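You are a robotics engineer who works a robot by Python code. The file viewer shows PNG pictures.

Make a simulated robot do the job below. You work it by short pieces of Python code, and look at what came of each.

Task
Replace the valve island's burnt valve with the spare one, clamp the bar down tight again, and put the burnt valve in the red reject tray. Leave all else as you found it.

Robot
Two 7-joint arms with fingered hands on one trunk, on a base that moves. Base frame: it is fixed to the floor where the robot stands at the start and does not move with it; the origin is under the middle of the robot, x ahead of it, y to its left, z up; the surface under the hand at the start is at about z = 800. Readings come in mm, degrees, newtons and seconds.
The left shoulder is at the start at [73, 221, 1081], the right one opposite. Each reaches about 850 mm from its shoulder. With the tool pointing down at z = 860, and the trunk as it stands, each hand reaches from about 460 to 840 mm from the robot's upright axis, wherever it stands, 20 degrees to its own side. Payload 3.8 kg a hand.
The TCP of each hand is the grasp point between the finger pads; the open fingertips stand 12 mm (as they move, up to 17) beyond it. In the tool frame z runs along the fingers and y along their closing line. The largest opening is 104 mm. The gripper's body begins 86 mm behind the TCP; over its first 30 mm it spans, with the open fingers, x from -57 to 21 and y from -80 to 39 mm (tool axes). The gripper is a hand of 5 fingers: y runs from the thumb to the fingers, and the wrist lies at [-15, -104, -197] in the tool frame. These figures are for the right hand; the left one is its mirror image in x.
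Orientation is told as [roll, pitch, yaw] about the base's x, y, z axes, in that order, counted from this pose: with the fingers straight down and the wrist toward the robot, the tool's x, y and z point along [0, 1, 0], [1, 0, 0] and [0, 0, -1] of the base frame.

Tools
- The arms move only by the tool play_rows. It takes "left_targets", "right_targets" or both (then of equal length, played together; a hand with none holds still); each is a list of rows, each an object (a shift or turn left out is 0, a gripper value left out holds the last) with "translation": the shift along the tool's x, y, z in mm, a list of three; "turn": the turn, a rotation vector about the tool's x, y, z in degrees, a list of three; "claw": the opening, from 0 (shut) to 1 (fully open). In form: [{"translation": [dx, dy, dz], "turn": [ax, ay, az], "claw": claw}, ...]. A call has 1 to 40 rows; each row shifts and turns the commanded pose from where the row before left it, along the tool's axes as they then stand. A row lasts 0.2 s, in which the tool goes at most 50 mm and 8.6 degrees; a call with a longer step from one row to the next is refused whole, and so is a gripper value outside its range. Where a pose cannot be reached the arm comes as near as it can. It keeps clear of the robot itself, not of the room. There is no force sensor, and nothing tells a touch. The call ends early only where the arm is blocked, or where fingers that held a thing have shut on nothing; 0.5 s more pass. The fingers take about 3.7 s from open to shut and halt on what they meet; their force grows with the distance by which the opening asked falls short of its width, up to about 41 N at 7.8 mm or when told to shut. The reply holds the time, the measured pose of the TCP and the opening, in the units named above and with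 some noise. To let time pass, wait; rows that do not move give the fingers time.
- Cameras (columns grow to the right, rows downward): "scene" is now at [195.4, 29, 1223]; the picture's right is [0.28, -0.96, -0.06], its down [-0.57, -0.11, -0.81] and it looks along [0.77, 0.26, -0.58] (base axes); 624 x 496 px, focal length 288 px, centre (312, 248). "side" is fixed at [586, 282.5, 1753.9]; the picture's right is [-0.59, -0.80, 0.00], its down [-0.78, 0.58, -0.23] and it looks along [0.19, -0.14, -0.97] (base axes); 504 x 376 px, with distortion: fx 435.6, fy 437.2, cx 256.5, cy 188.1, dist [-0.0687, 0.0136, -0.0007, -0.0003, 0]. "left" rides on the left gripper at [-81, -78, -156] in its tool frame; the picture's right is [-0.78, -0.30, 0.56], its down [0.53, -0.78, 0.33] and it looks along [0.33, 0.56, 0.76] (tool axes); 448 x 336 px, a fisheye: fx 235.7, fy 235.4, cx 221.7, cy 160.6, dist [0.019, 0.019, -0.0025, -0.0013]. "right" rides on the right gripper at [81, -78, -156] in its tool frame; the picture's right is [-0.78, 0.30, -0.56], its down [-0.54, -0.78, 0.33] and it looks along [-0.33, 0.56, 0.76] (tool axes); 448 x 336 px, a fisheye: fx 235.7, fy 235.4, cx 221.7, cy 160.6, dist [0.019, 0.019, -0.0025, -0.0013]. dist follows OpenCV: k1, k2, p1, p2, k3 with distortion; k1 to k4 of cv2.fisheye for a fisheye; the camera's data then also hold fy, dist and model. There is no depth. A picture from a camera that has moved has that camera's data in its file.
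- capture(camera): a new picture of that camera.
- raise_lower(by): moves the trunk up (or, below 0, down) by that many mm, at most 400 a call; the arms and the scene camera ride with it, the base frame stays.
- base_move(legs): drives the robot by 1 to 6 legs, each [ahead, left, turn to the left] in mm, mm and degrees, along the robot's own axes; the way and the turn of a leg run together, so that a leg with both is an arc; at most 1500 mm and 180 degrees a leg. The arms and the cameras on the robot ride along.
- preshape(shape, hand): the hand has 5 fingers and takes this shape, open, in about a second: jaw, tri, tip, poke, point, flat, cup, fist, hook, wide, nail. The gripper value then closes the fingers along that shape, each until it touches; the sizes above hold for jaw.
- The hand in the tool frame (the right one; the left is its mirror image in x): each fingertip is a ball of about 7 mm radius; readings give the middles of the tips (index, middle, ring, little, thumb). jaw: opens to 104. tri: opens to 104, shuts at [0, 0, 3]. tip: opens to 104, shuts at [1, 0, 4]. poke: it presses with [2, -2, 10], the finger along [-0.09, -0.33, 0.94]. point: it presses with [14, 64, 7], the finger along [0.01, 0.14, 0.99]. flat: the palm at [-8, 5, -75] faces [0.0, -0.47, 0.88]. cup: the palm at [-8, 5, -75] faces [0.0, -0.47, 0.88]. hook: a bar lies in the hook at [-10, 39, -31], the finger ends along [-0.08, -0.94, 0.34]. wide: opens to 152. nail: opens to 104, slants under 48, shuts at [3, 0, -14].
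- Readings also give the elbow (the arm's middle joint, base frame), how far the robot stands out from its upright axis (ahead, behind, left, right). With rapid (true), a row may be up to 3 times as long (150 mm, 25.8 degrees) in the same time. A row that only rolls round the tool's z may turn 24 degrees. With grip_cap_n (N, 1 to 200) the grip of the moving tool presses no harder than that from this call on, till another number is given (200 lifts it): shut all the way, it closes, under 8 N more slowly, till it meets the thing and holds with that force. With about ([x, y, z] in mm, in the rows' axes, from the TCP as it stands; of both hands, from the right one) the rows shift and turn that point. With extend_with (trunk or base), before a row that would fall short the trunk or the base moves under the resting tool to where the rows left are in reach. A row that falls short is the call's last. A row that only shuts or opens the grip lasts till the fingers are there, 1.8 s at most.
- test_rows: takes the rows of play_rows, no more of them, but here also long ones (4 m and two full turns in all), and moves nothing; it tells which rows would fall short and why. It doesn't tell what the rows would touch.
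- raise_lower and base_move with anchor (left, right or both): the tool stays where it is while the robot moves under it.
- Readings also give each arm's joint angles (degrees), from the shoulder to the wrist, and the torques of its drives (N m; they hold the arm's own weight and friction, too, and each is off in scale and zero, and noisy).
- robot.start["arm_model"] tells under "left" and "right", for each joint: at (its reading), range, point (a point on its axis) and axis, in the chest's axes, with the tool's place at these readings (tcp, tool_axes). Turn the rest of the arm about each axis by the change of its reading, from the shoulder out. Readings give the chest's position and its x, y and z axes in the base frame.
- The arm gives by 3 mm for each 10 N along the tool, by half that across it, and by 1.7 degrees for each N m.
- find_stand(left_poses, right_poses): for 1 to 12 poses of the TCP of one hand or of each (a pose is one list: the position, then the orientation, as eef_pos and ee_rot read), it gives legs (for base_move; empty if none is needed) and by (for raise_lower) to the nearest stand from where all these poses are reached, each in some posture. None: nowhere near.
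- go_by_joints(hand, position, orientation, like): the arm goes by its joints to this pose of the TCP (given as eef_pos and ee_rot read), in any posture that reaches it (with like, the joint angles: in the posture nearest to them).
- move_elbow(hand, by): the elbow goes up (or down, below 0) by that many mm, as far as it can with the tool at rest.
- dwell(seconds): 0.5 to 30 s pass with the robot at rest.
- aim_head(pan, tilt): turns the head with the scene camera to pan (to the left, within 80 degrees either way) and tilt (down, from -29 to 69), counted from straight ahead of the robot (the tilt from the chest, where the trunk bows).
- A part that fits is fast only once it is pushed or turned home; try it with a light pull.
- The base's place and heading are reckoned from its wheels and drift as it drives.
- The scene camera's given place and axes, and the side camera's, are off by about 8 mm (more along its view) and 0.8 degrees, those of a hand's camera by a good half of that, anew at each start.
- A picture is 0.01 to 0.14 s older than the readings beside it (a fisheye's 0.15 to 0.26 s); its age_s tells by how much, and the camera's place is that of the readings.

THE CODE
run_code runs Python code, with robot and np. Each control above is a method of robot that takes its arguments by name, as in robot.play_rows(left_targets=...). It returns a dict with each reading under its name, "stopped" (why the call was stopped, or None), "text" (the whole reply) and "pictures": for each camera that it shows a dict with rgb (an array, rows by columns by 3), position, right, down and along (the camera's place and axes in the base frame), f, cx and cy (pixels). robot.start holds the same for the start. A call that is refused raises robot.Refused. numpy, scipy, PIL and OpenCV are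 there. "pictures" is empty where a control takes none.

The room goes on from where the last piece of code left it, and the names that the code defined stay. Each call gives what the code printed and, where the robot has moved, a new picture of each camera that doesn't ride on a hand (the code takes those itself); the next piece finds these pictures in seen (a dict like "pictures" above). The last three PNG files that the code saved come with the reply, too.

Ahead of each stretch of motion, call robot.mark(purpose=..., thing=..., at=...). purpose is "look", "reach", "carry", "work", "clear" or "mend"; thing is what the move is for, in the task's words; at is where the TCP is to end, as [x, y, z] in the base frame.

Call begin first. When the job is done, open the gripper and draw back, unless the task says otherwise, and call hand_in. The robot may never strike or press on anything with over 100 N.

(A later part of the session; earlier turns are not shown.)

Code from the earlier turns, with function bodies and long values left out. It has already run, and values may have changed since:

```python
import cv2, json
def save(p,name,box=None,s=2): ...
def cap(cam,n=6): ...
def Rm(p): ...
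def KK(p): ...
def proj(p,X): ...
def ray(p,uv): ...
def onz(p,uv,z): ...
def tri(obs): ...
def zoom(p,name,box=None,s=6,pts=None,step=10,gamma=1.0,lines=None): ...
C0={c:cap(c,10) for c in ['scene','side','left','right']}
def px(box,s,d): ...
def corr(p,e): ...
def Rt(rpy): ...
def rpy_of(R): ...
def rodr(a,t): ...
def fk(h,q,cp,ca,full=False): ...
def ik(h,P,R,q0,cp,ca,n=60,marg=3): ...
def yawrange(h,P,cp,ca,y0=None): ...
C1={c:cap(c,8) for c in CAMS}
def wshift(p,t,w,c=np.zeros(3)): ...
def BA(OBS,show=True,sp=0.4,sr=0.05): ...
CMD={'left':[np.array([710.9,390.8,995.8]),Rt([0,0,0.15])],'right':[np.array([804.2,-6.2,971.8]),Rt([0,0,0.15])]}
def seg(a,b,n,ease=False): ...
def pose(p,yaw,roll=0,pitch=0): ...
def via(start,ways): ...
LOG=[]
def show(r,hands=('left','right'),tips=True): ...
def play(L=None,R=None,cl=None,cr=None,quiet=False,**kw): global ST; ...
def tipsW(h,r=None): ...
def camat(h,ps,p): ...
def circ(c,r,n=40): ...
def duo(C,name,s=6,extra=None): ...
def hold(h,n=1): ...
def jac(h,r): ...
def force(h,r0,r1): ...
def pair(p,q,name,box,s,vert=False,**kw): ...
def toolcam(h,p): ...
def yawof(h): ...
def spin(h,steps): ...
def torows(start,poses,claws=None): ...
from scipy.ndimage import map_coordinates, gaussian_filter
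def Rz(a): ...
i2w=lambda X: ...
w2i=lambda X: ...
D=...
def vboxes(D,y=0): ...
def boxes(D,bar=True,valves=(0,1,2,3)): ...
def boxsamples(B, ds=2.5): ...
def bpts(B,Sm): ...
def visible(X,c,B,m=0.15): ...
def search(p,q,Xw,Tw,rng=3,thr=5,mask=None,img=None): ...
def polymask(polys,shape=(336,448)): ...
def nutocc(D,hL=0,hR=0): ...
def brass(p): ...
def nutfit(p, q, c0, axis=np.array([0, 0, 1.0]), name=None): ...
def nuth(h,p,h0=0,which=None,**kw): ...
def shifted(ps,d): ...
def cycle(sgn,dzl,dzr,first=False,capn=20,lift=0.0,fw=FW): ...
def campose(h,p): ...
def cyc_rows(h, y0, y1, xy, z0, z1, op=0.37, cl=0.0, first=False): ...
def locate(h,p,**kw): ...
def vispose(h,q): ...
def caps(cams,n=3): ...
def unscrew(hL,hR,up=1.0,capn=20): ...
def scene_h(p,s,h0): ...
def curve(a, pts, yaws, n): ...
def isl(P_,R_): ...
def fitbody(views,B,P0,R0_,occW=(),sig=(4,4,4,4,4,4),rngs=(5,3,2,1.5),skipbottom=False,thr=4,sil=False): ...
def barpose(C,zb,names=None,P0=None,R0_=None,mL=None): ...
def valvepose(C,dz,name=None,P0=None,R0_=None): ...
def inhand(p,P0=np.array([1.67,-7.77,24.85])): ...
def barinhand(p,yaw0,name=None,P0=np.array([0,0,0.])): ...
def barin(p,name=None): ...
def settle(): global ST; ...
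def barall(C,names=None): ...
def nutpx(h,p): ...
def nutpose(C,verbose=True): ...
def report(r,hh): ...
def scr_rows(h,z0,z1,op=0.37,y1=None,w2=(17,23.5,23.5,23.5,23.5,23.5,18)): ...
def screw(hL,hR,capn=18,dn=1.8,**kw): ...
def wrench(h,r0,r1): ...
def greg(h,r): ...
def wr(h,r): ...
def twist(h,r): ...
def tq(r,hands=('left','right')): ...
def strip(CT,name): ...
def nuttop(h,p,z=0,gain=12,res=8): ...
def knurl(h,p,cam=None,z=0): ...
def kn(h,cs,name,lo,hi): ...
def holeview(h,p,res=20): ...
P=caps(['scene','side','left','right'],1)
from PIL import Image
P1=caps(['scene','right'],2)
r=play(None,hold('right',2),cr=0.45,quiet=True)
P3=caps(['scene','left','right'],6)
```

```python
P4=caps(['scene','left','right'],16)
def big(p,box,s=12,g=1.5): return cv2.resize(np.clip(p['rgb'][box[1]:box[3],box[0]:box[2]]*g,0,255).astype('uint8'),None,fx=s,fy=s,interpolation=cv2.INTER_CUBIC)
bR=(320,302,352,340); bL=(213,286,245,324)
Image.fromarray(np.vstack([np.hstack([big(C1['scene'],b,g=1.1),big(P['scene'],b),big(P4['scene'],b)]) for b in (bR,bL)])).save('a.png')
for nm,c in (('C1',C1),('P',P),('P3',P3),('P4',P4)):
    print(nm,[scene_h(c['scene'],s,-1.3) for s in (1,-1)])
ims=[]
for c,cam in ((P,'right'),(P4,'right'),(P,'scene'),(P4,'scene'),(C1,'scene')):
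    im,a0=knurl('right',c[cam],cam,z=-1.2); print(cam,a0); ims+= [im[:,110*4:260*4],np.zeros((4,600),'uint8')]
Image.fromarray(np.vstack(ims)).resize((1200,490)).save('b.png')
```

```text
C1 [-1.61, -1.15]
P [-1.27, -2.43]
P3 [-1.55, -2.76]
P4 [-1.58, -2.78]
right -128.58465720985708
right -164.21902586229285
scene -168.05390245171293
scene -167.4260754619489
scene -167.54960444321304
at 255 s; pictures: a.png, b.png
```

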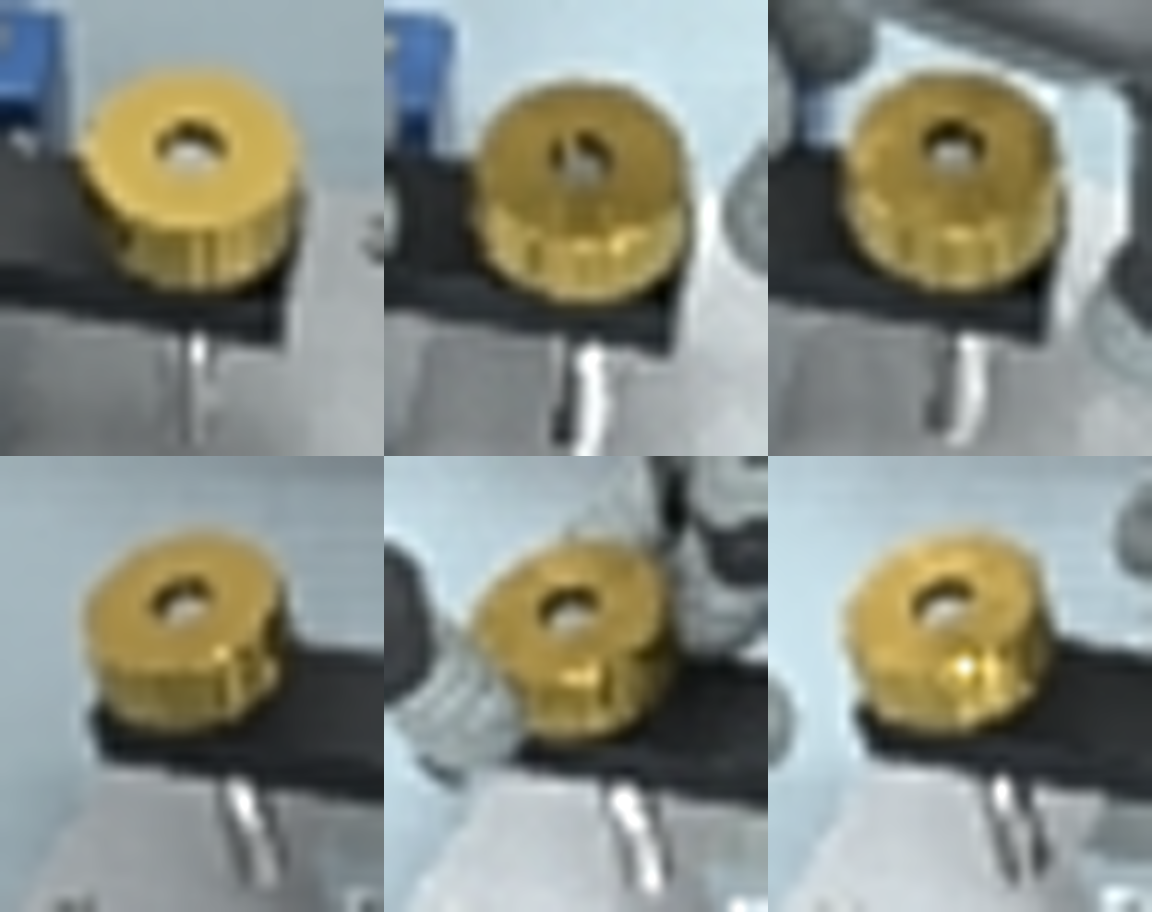

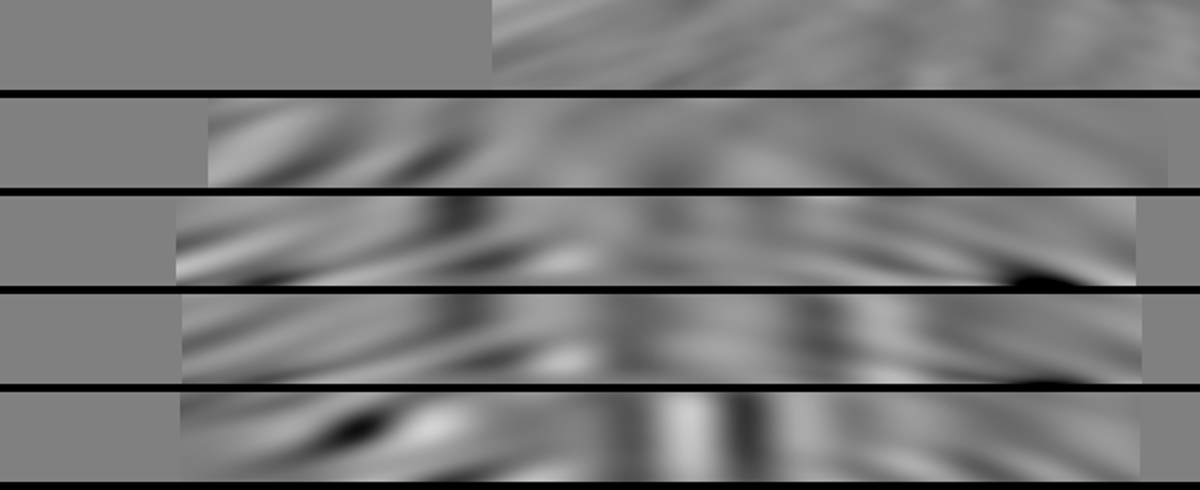

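```python
robot.mark(purpose='clear',thing='valve island',at=[640,410,965])
L=curve(CMD['left'],[[689,324.9,905],[680,340,940],[640,410,965]],[-47,-47,-45],9)
R=curve(CMD['right'],[[698.9,142.2,905],[690,120,940],[645,0,965]],[60,60,55],9)
r=play(L,R)
print(r['stopped'])
CF=caps(['scene','side','left','right'],12)
print([scene_h(CF['scene'],s,-1.3) for s in (1,-1)], [scene_h(C1['scene'],s,-1.3) for s in (1,-1)])
b=(195,230,375,375)
Image.fromarray(np.hstack([big(C1['scene'],b,5,1.0),big(CF['scene'],b,5,1.0)])).save('a.png')
b=(100,150,320,300)
Image.fromarray(np.hstack([big(C1['side'],b,4,1.0),big(CF['side'],b,4,1.0)])).save('b.png')
Image.fromarray(np.vstack([np.hstack([big(C1['scene'],b,g=1.1),big(CF['scene'],b,g=1.1)]) for b in (bR,bL)])).save('c.png')
```

```text
t 257.5 stopped None
left [639.9, 409.9, 965.6] [0.4, -0.3, -45.6] err [-0.1 -0.1  0.6] w 46.4 elb [255.1, 554.0, 1107.5]
   tips [[-8.0, 30.6, 4.7], [9.1, 31.2, 4.2], [25.2, -7.0, -55.9], [38.2, -7.9, -61.1], [0.3, -32.1, 2.9]] 
   q [81.7, 101.7, -57.5, 115.1, 118.2, -66.7, -33.1] tq [4.26, 4.66, 10.59, -0.89, 0.44, 0.72, 0.11]
right [645.8, 1.1, 964.7] [0.4, 0.3, 55.6] err [ 0.8  1.1 -0.3] w 48.0 elb [476.0, -396.3, 1127.2]
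   tips [[8.0, 30.0, 4.2], [-8.4, 30.5, 4.3], [-25.3, -7.3, -54.8], [-36.2, -9.4, -62.3], [-0.1, -32.6, 2.8]] 
   q [115.9, 53.4, -88.6, 125.5, 91.8, -60.1, 20.0] tq [11.09, -1.47, 7.32, -1.42, -0.17, 0.65, 0.27]
None
[-0.62, -1.11] [-1.61, -1.15]
at 258 s; pictures: scene, side, a.png, b.png, c.png
```

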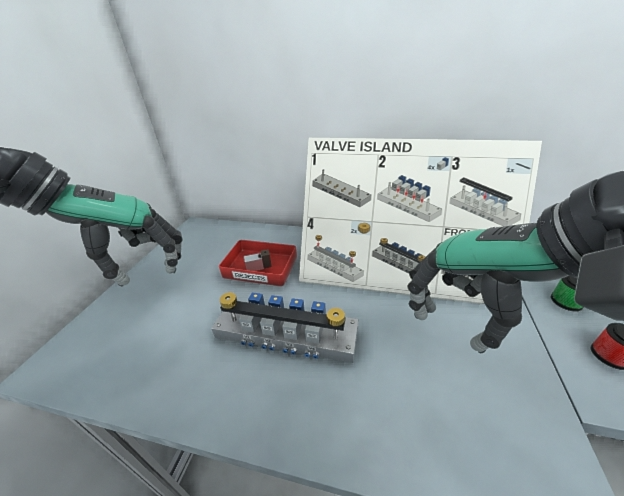

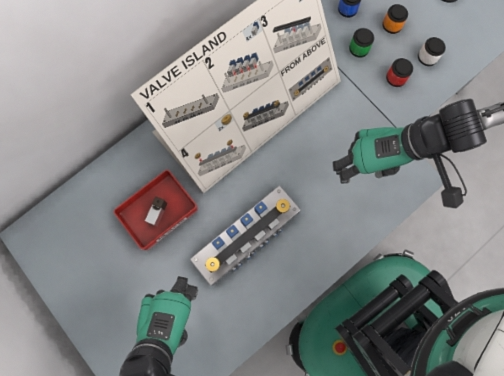

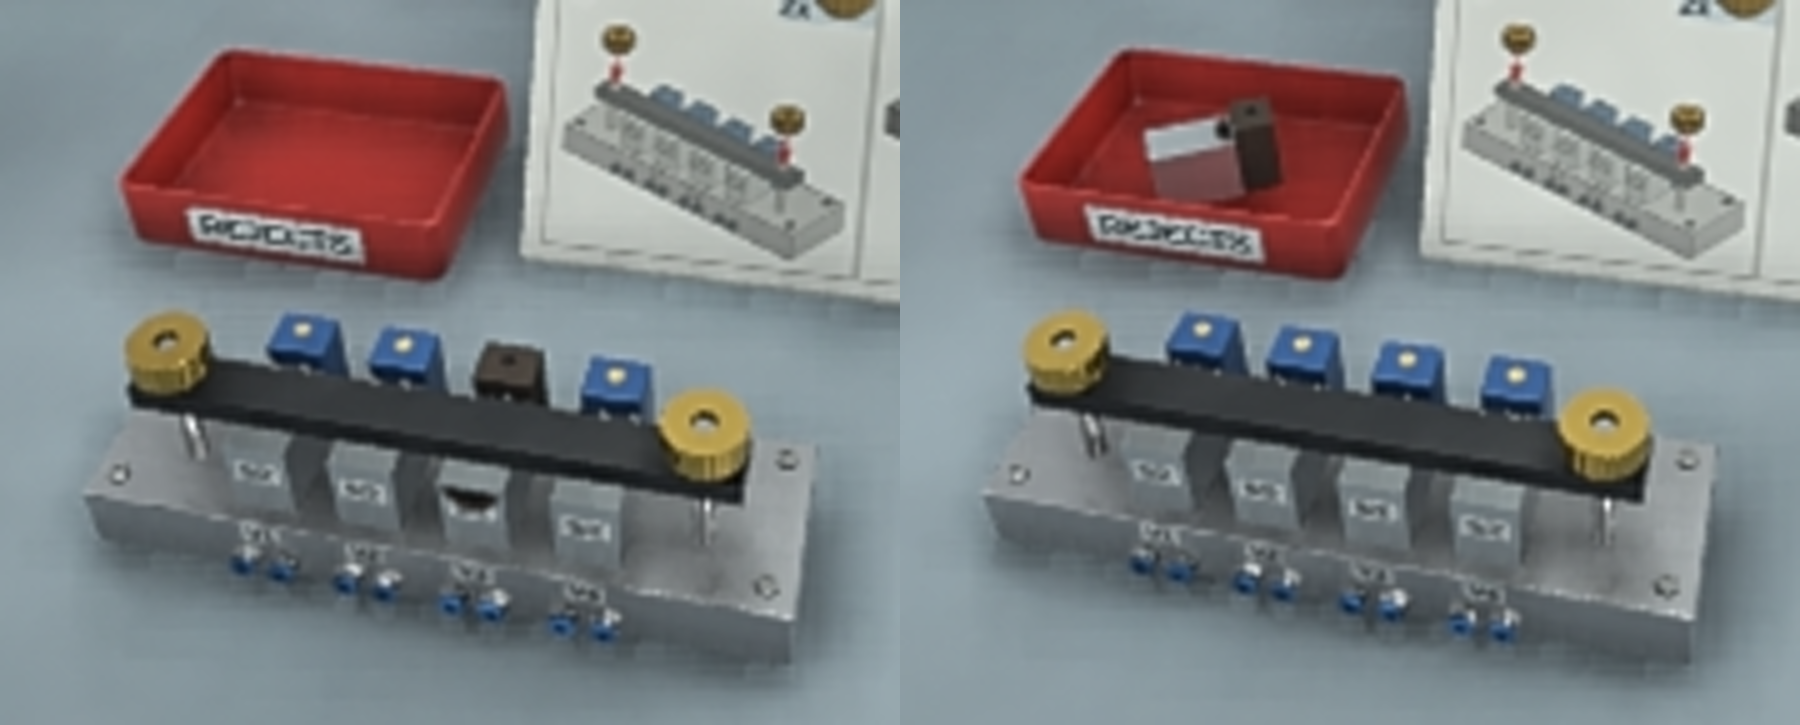

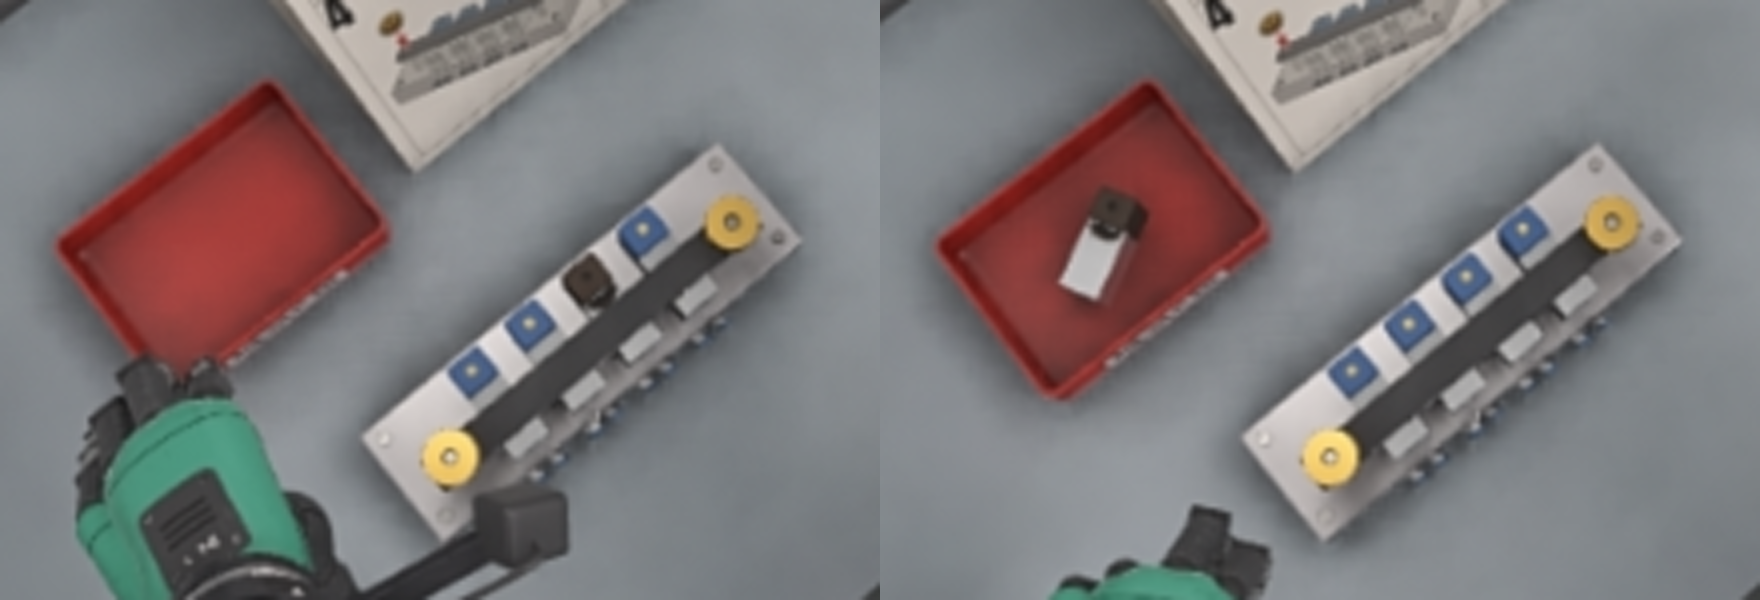

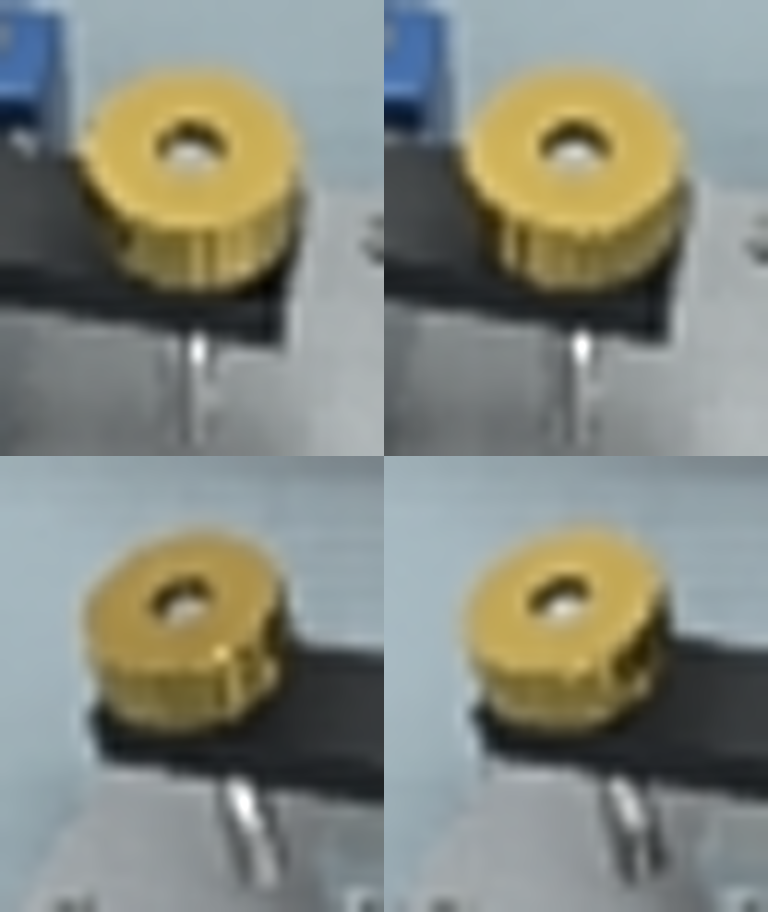

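```python
def rect(p,s,res=16):
    q=locate('scene',p); c=i2w([0,s*D['sy'],D['nz']-1.2]); d=c-q['position']; d[2]=0; d/=np.linalg.norm(d); e2=np.cross([0,0,1.],d)
    zz=np.arange(20*res,-32*res,-1)/res; g=np.arange(17*res,-17*res,-1)/res; A,Z=np.meshgrid(g,zz)
    X=c+A.reshape(-1,1)*e2+Z.reshape(-1,1)*np.array([0,0,1.]); uv=proj(q,X)
    return np.stack([map_coordinates(np.asarray(p['rgb'],float)[...,k],[uv[:,1],uv[:,0]],order=3).reshape(A.shape) for k in range(3)],-1),zz,g
tiles=[]
for s in (1,-1):
    for nm,c in (('start',C1),('now',CF)):
        im,zz,g=rect(c['scene'],s); pr=im[:,np.abs(g)<1.5].mean(1); lum=pr.mean(1); ch=(pr[:,0]-pr[:,2])/lum
        m=(zz>-2)&(zz<7); zd=zz[m][np.argmin(lum[m])]
        m=(zz>-6)&(zz<3); zs=zz[m][np.argmax(pr[m,2])]
        m=(zz>6)&(zz<19); lv=(ch[np.abs(zz-7.5)<.8].mean()+ch[zz>18].mean())/2; zt=zz[m][np.argmin(np.abs(ch[m]-lv))]
        print('left' if s>0 else 'right',nm,'bore dark',zd,'stud',zs,'far rim',zt)
        t=np.clip(im,0,255).astype('uint8'); t[::80,::4]=(255,0,0); tiles.append(t)
Image.fromarray(np.hstack(tiles)).resize((1632,624),Image.LANCZOS).save('a.png')
Image.fromarray(np.hstack([np.clip(C0['side']['rgb'],0,255).astype('uint8'),np.clip(CF['side']['rgb'],0,255).astype('uint8')])).resize((1714,640),Image.LANCZOS).save('b.png')
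```

```text
left start bore dark 3.1875 stud -0.6875 far rim 12.625
left now bore dark 3.75 stud -0.25 far rim 13.5
right start bore dark 3.8125 stud -0.25 far rim 15.125
right now bore dark 4.0625 stud 0.0625 far rim 15.625
at 258 s; pictures: a.png, b.png
```

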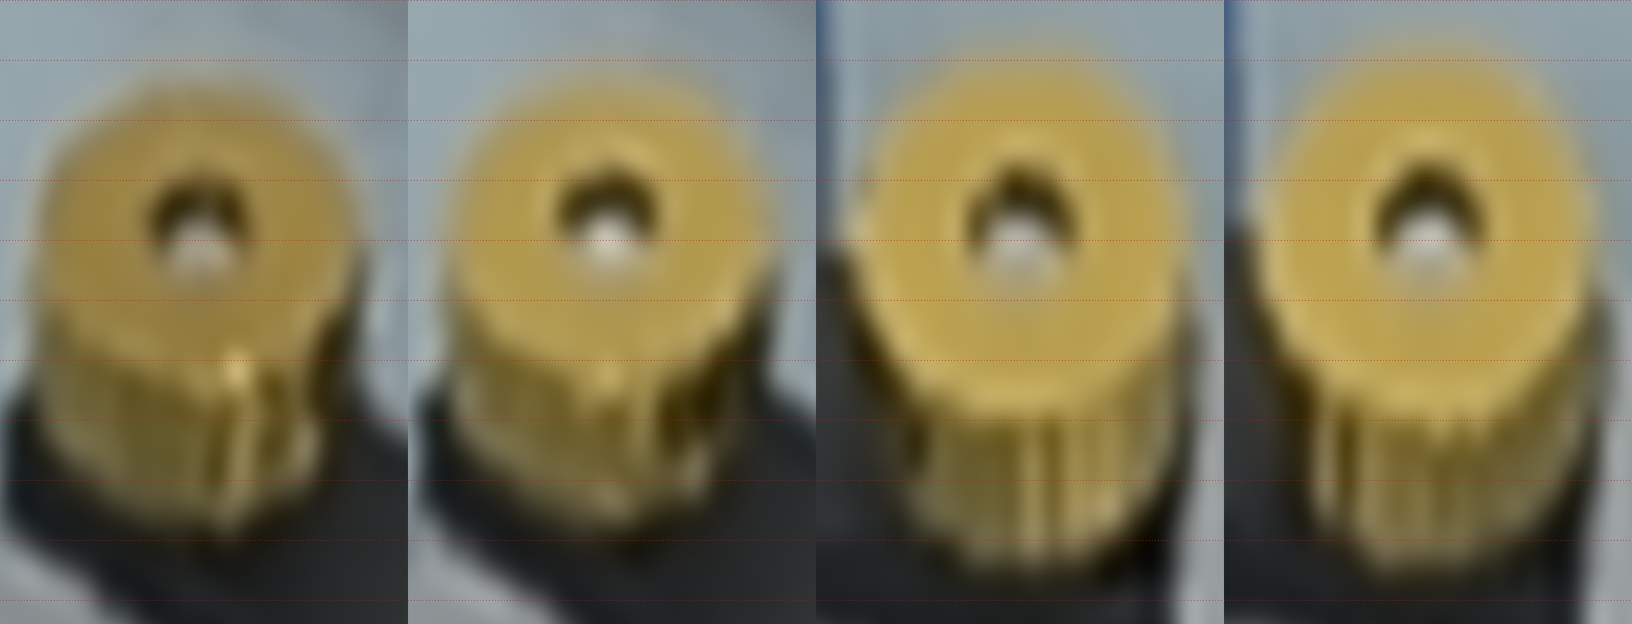

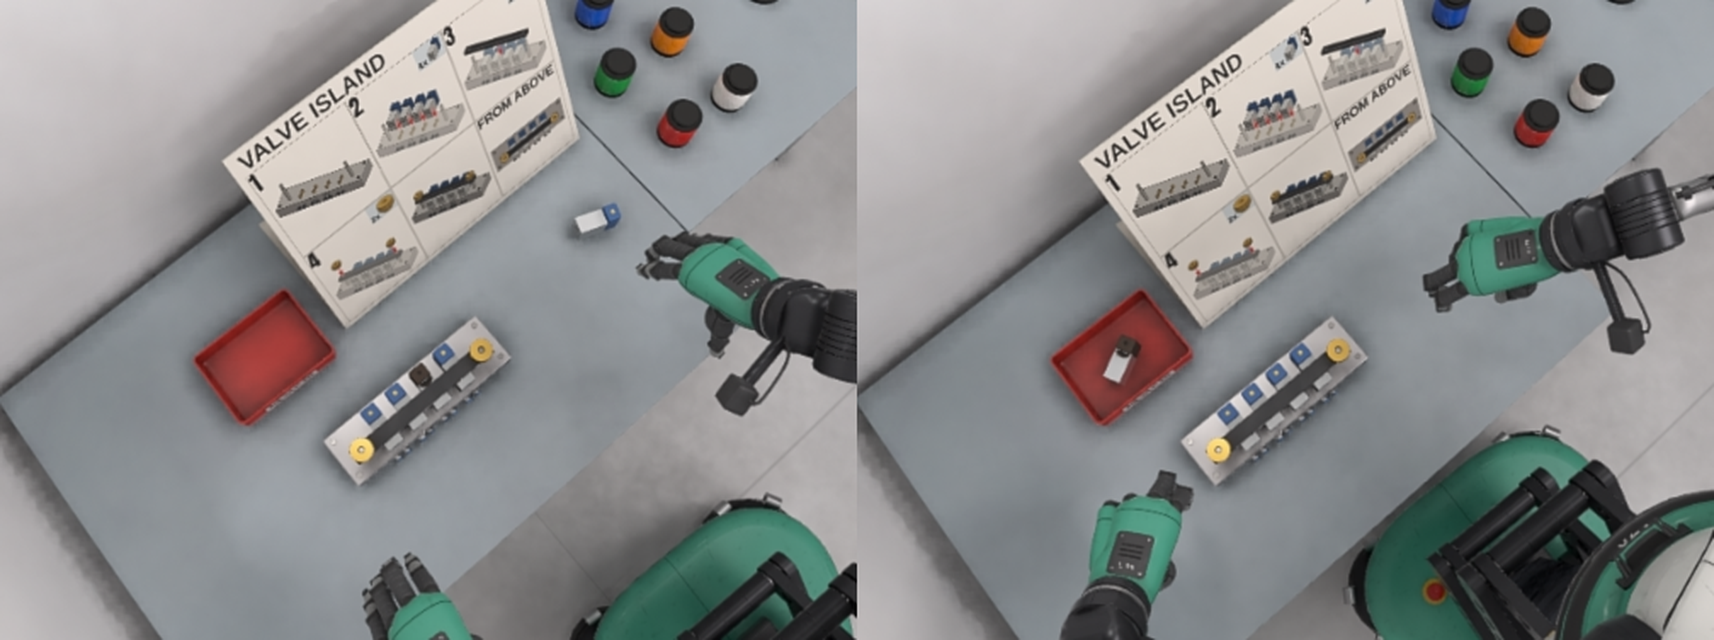

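Request:
hand_in()

```text
Handed in.
```

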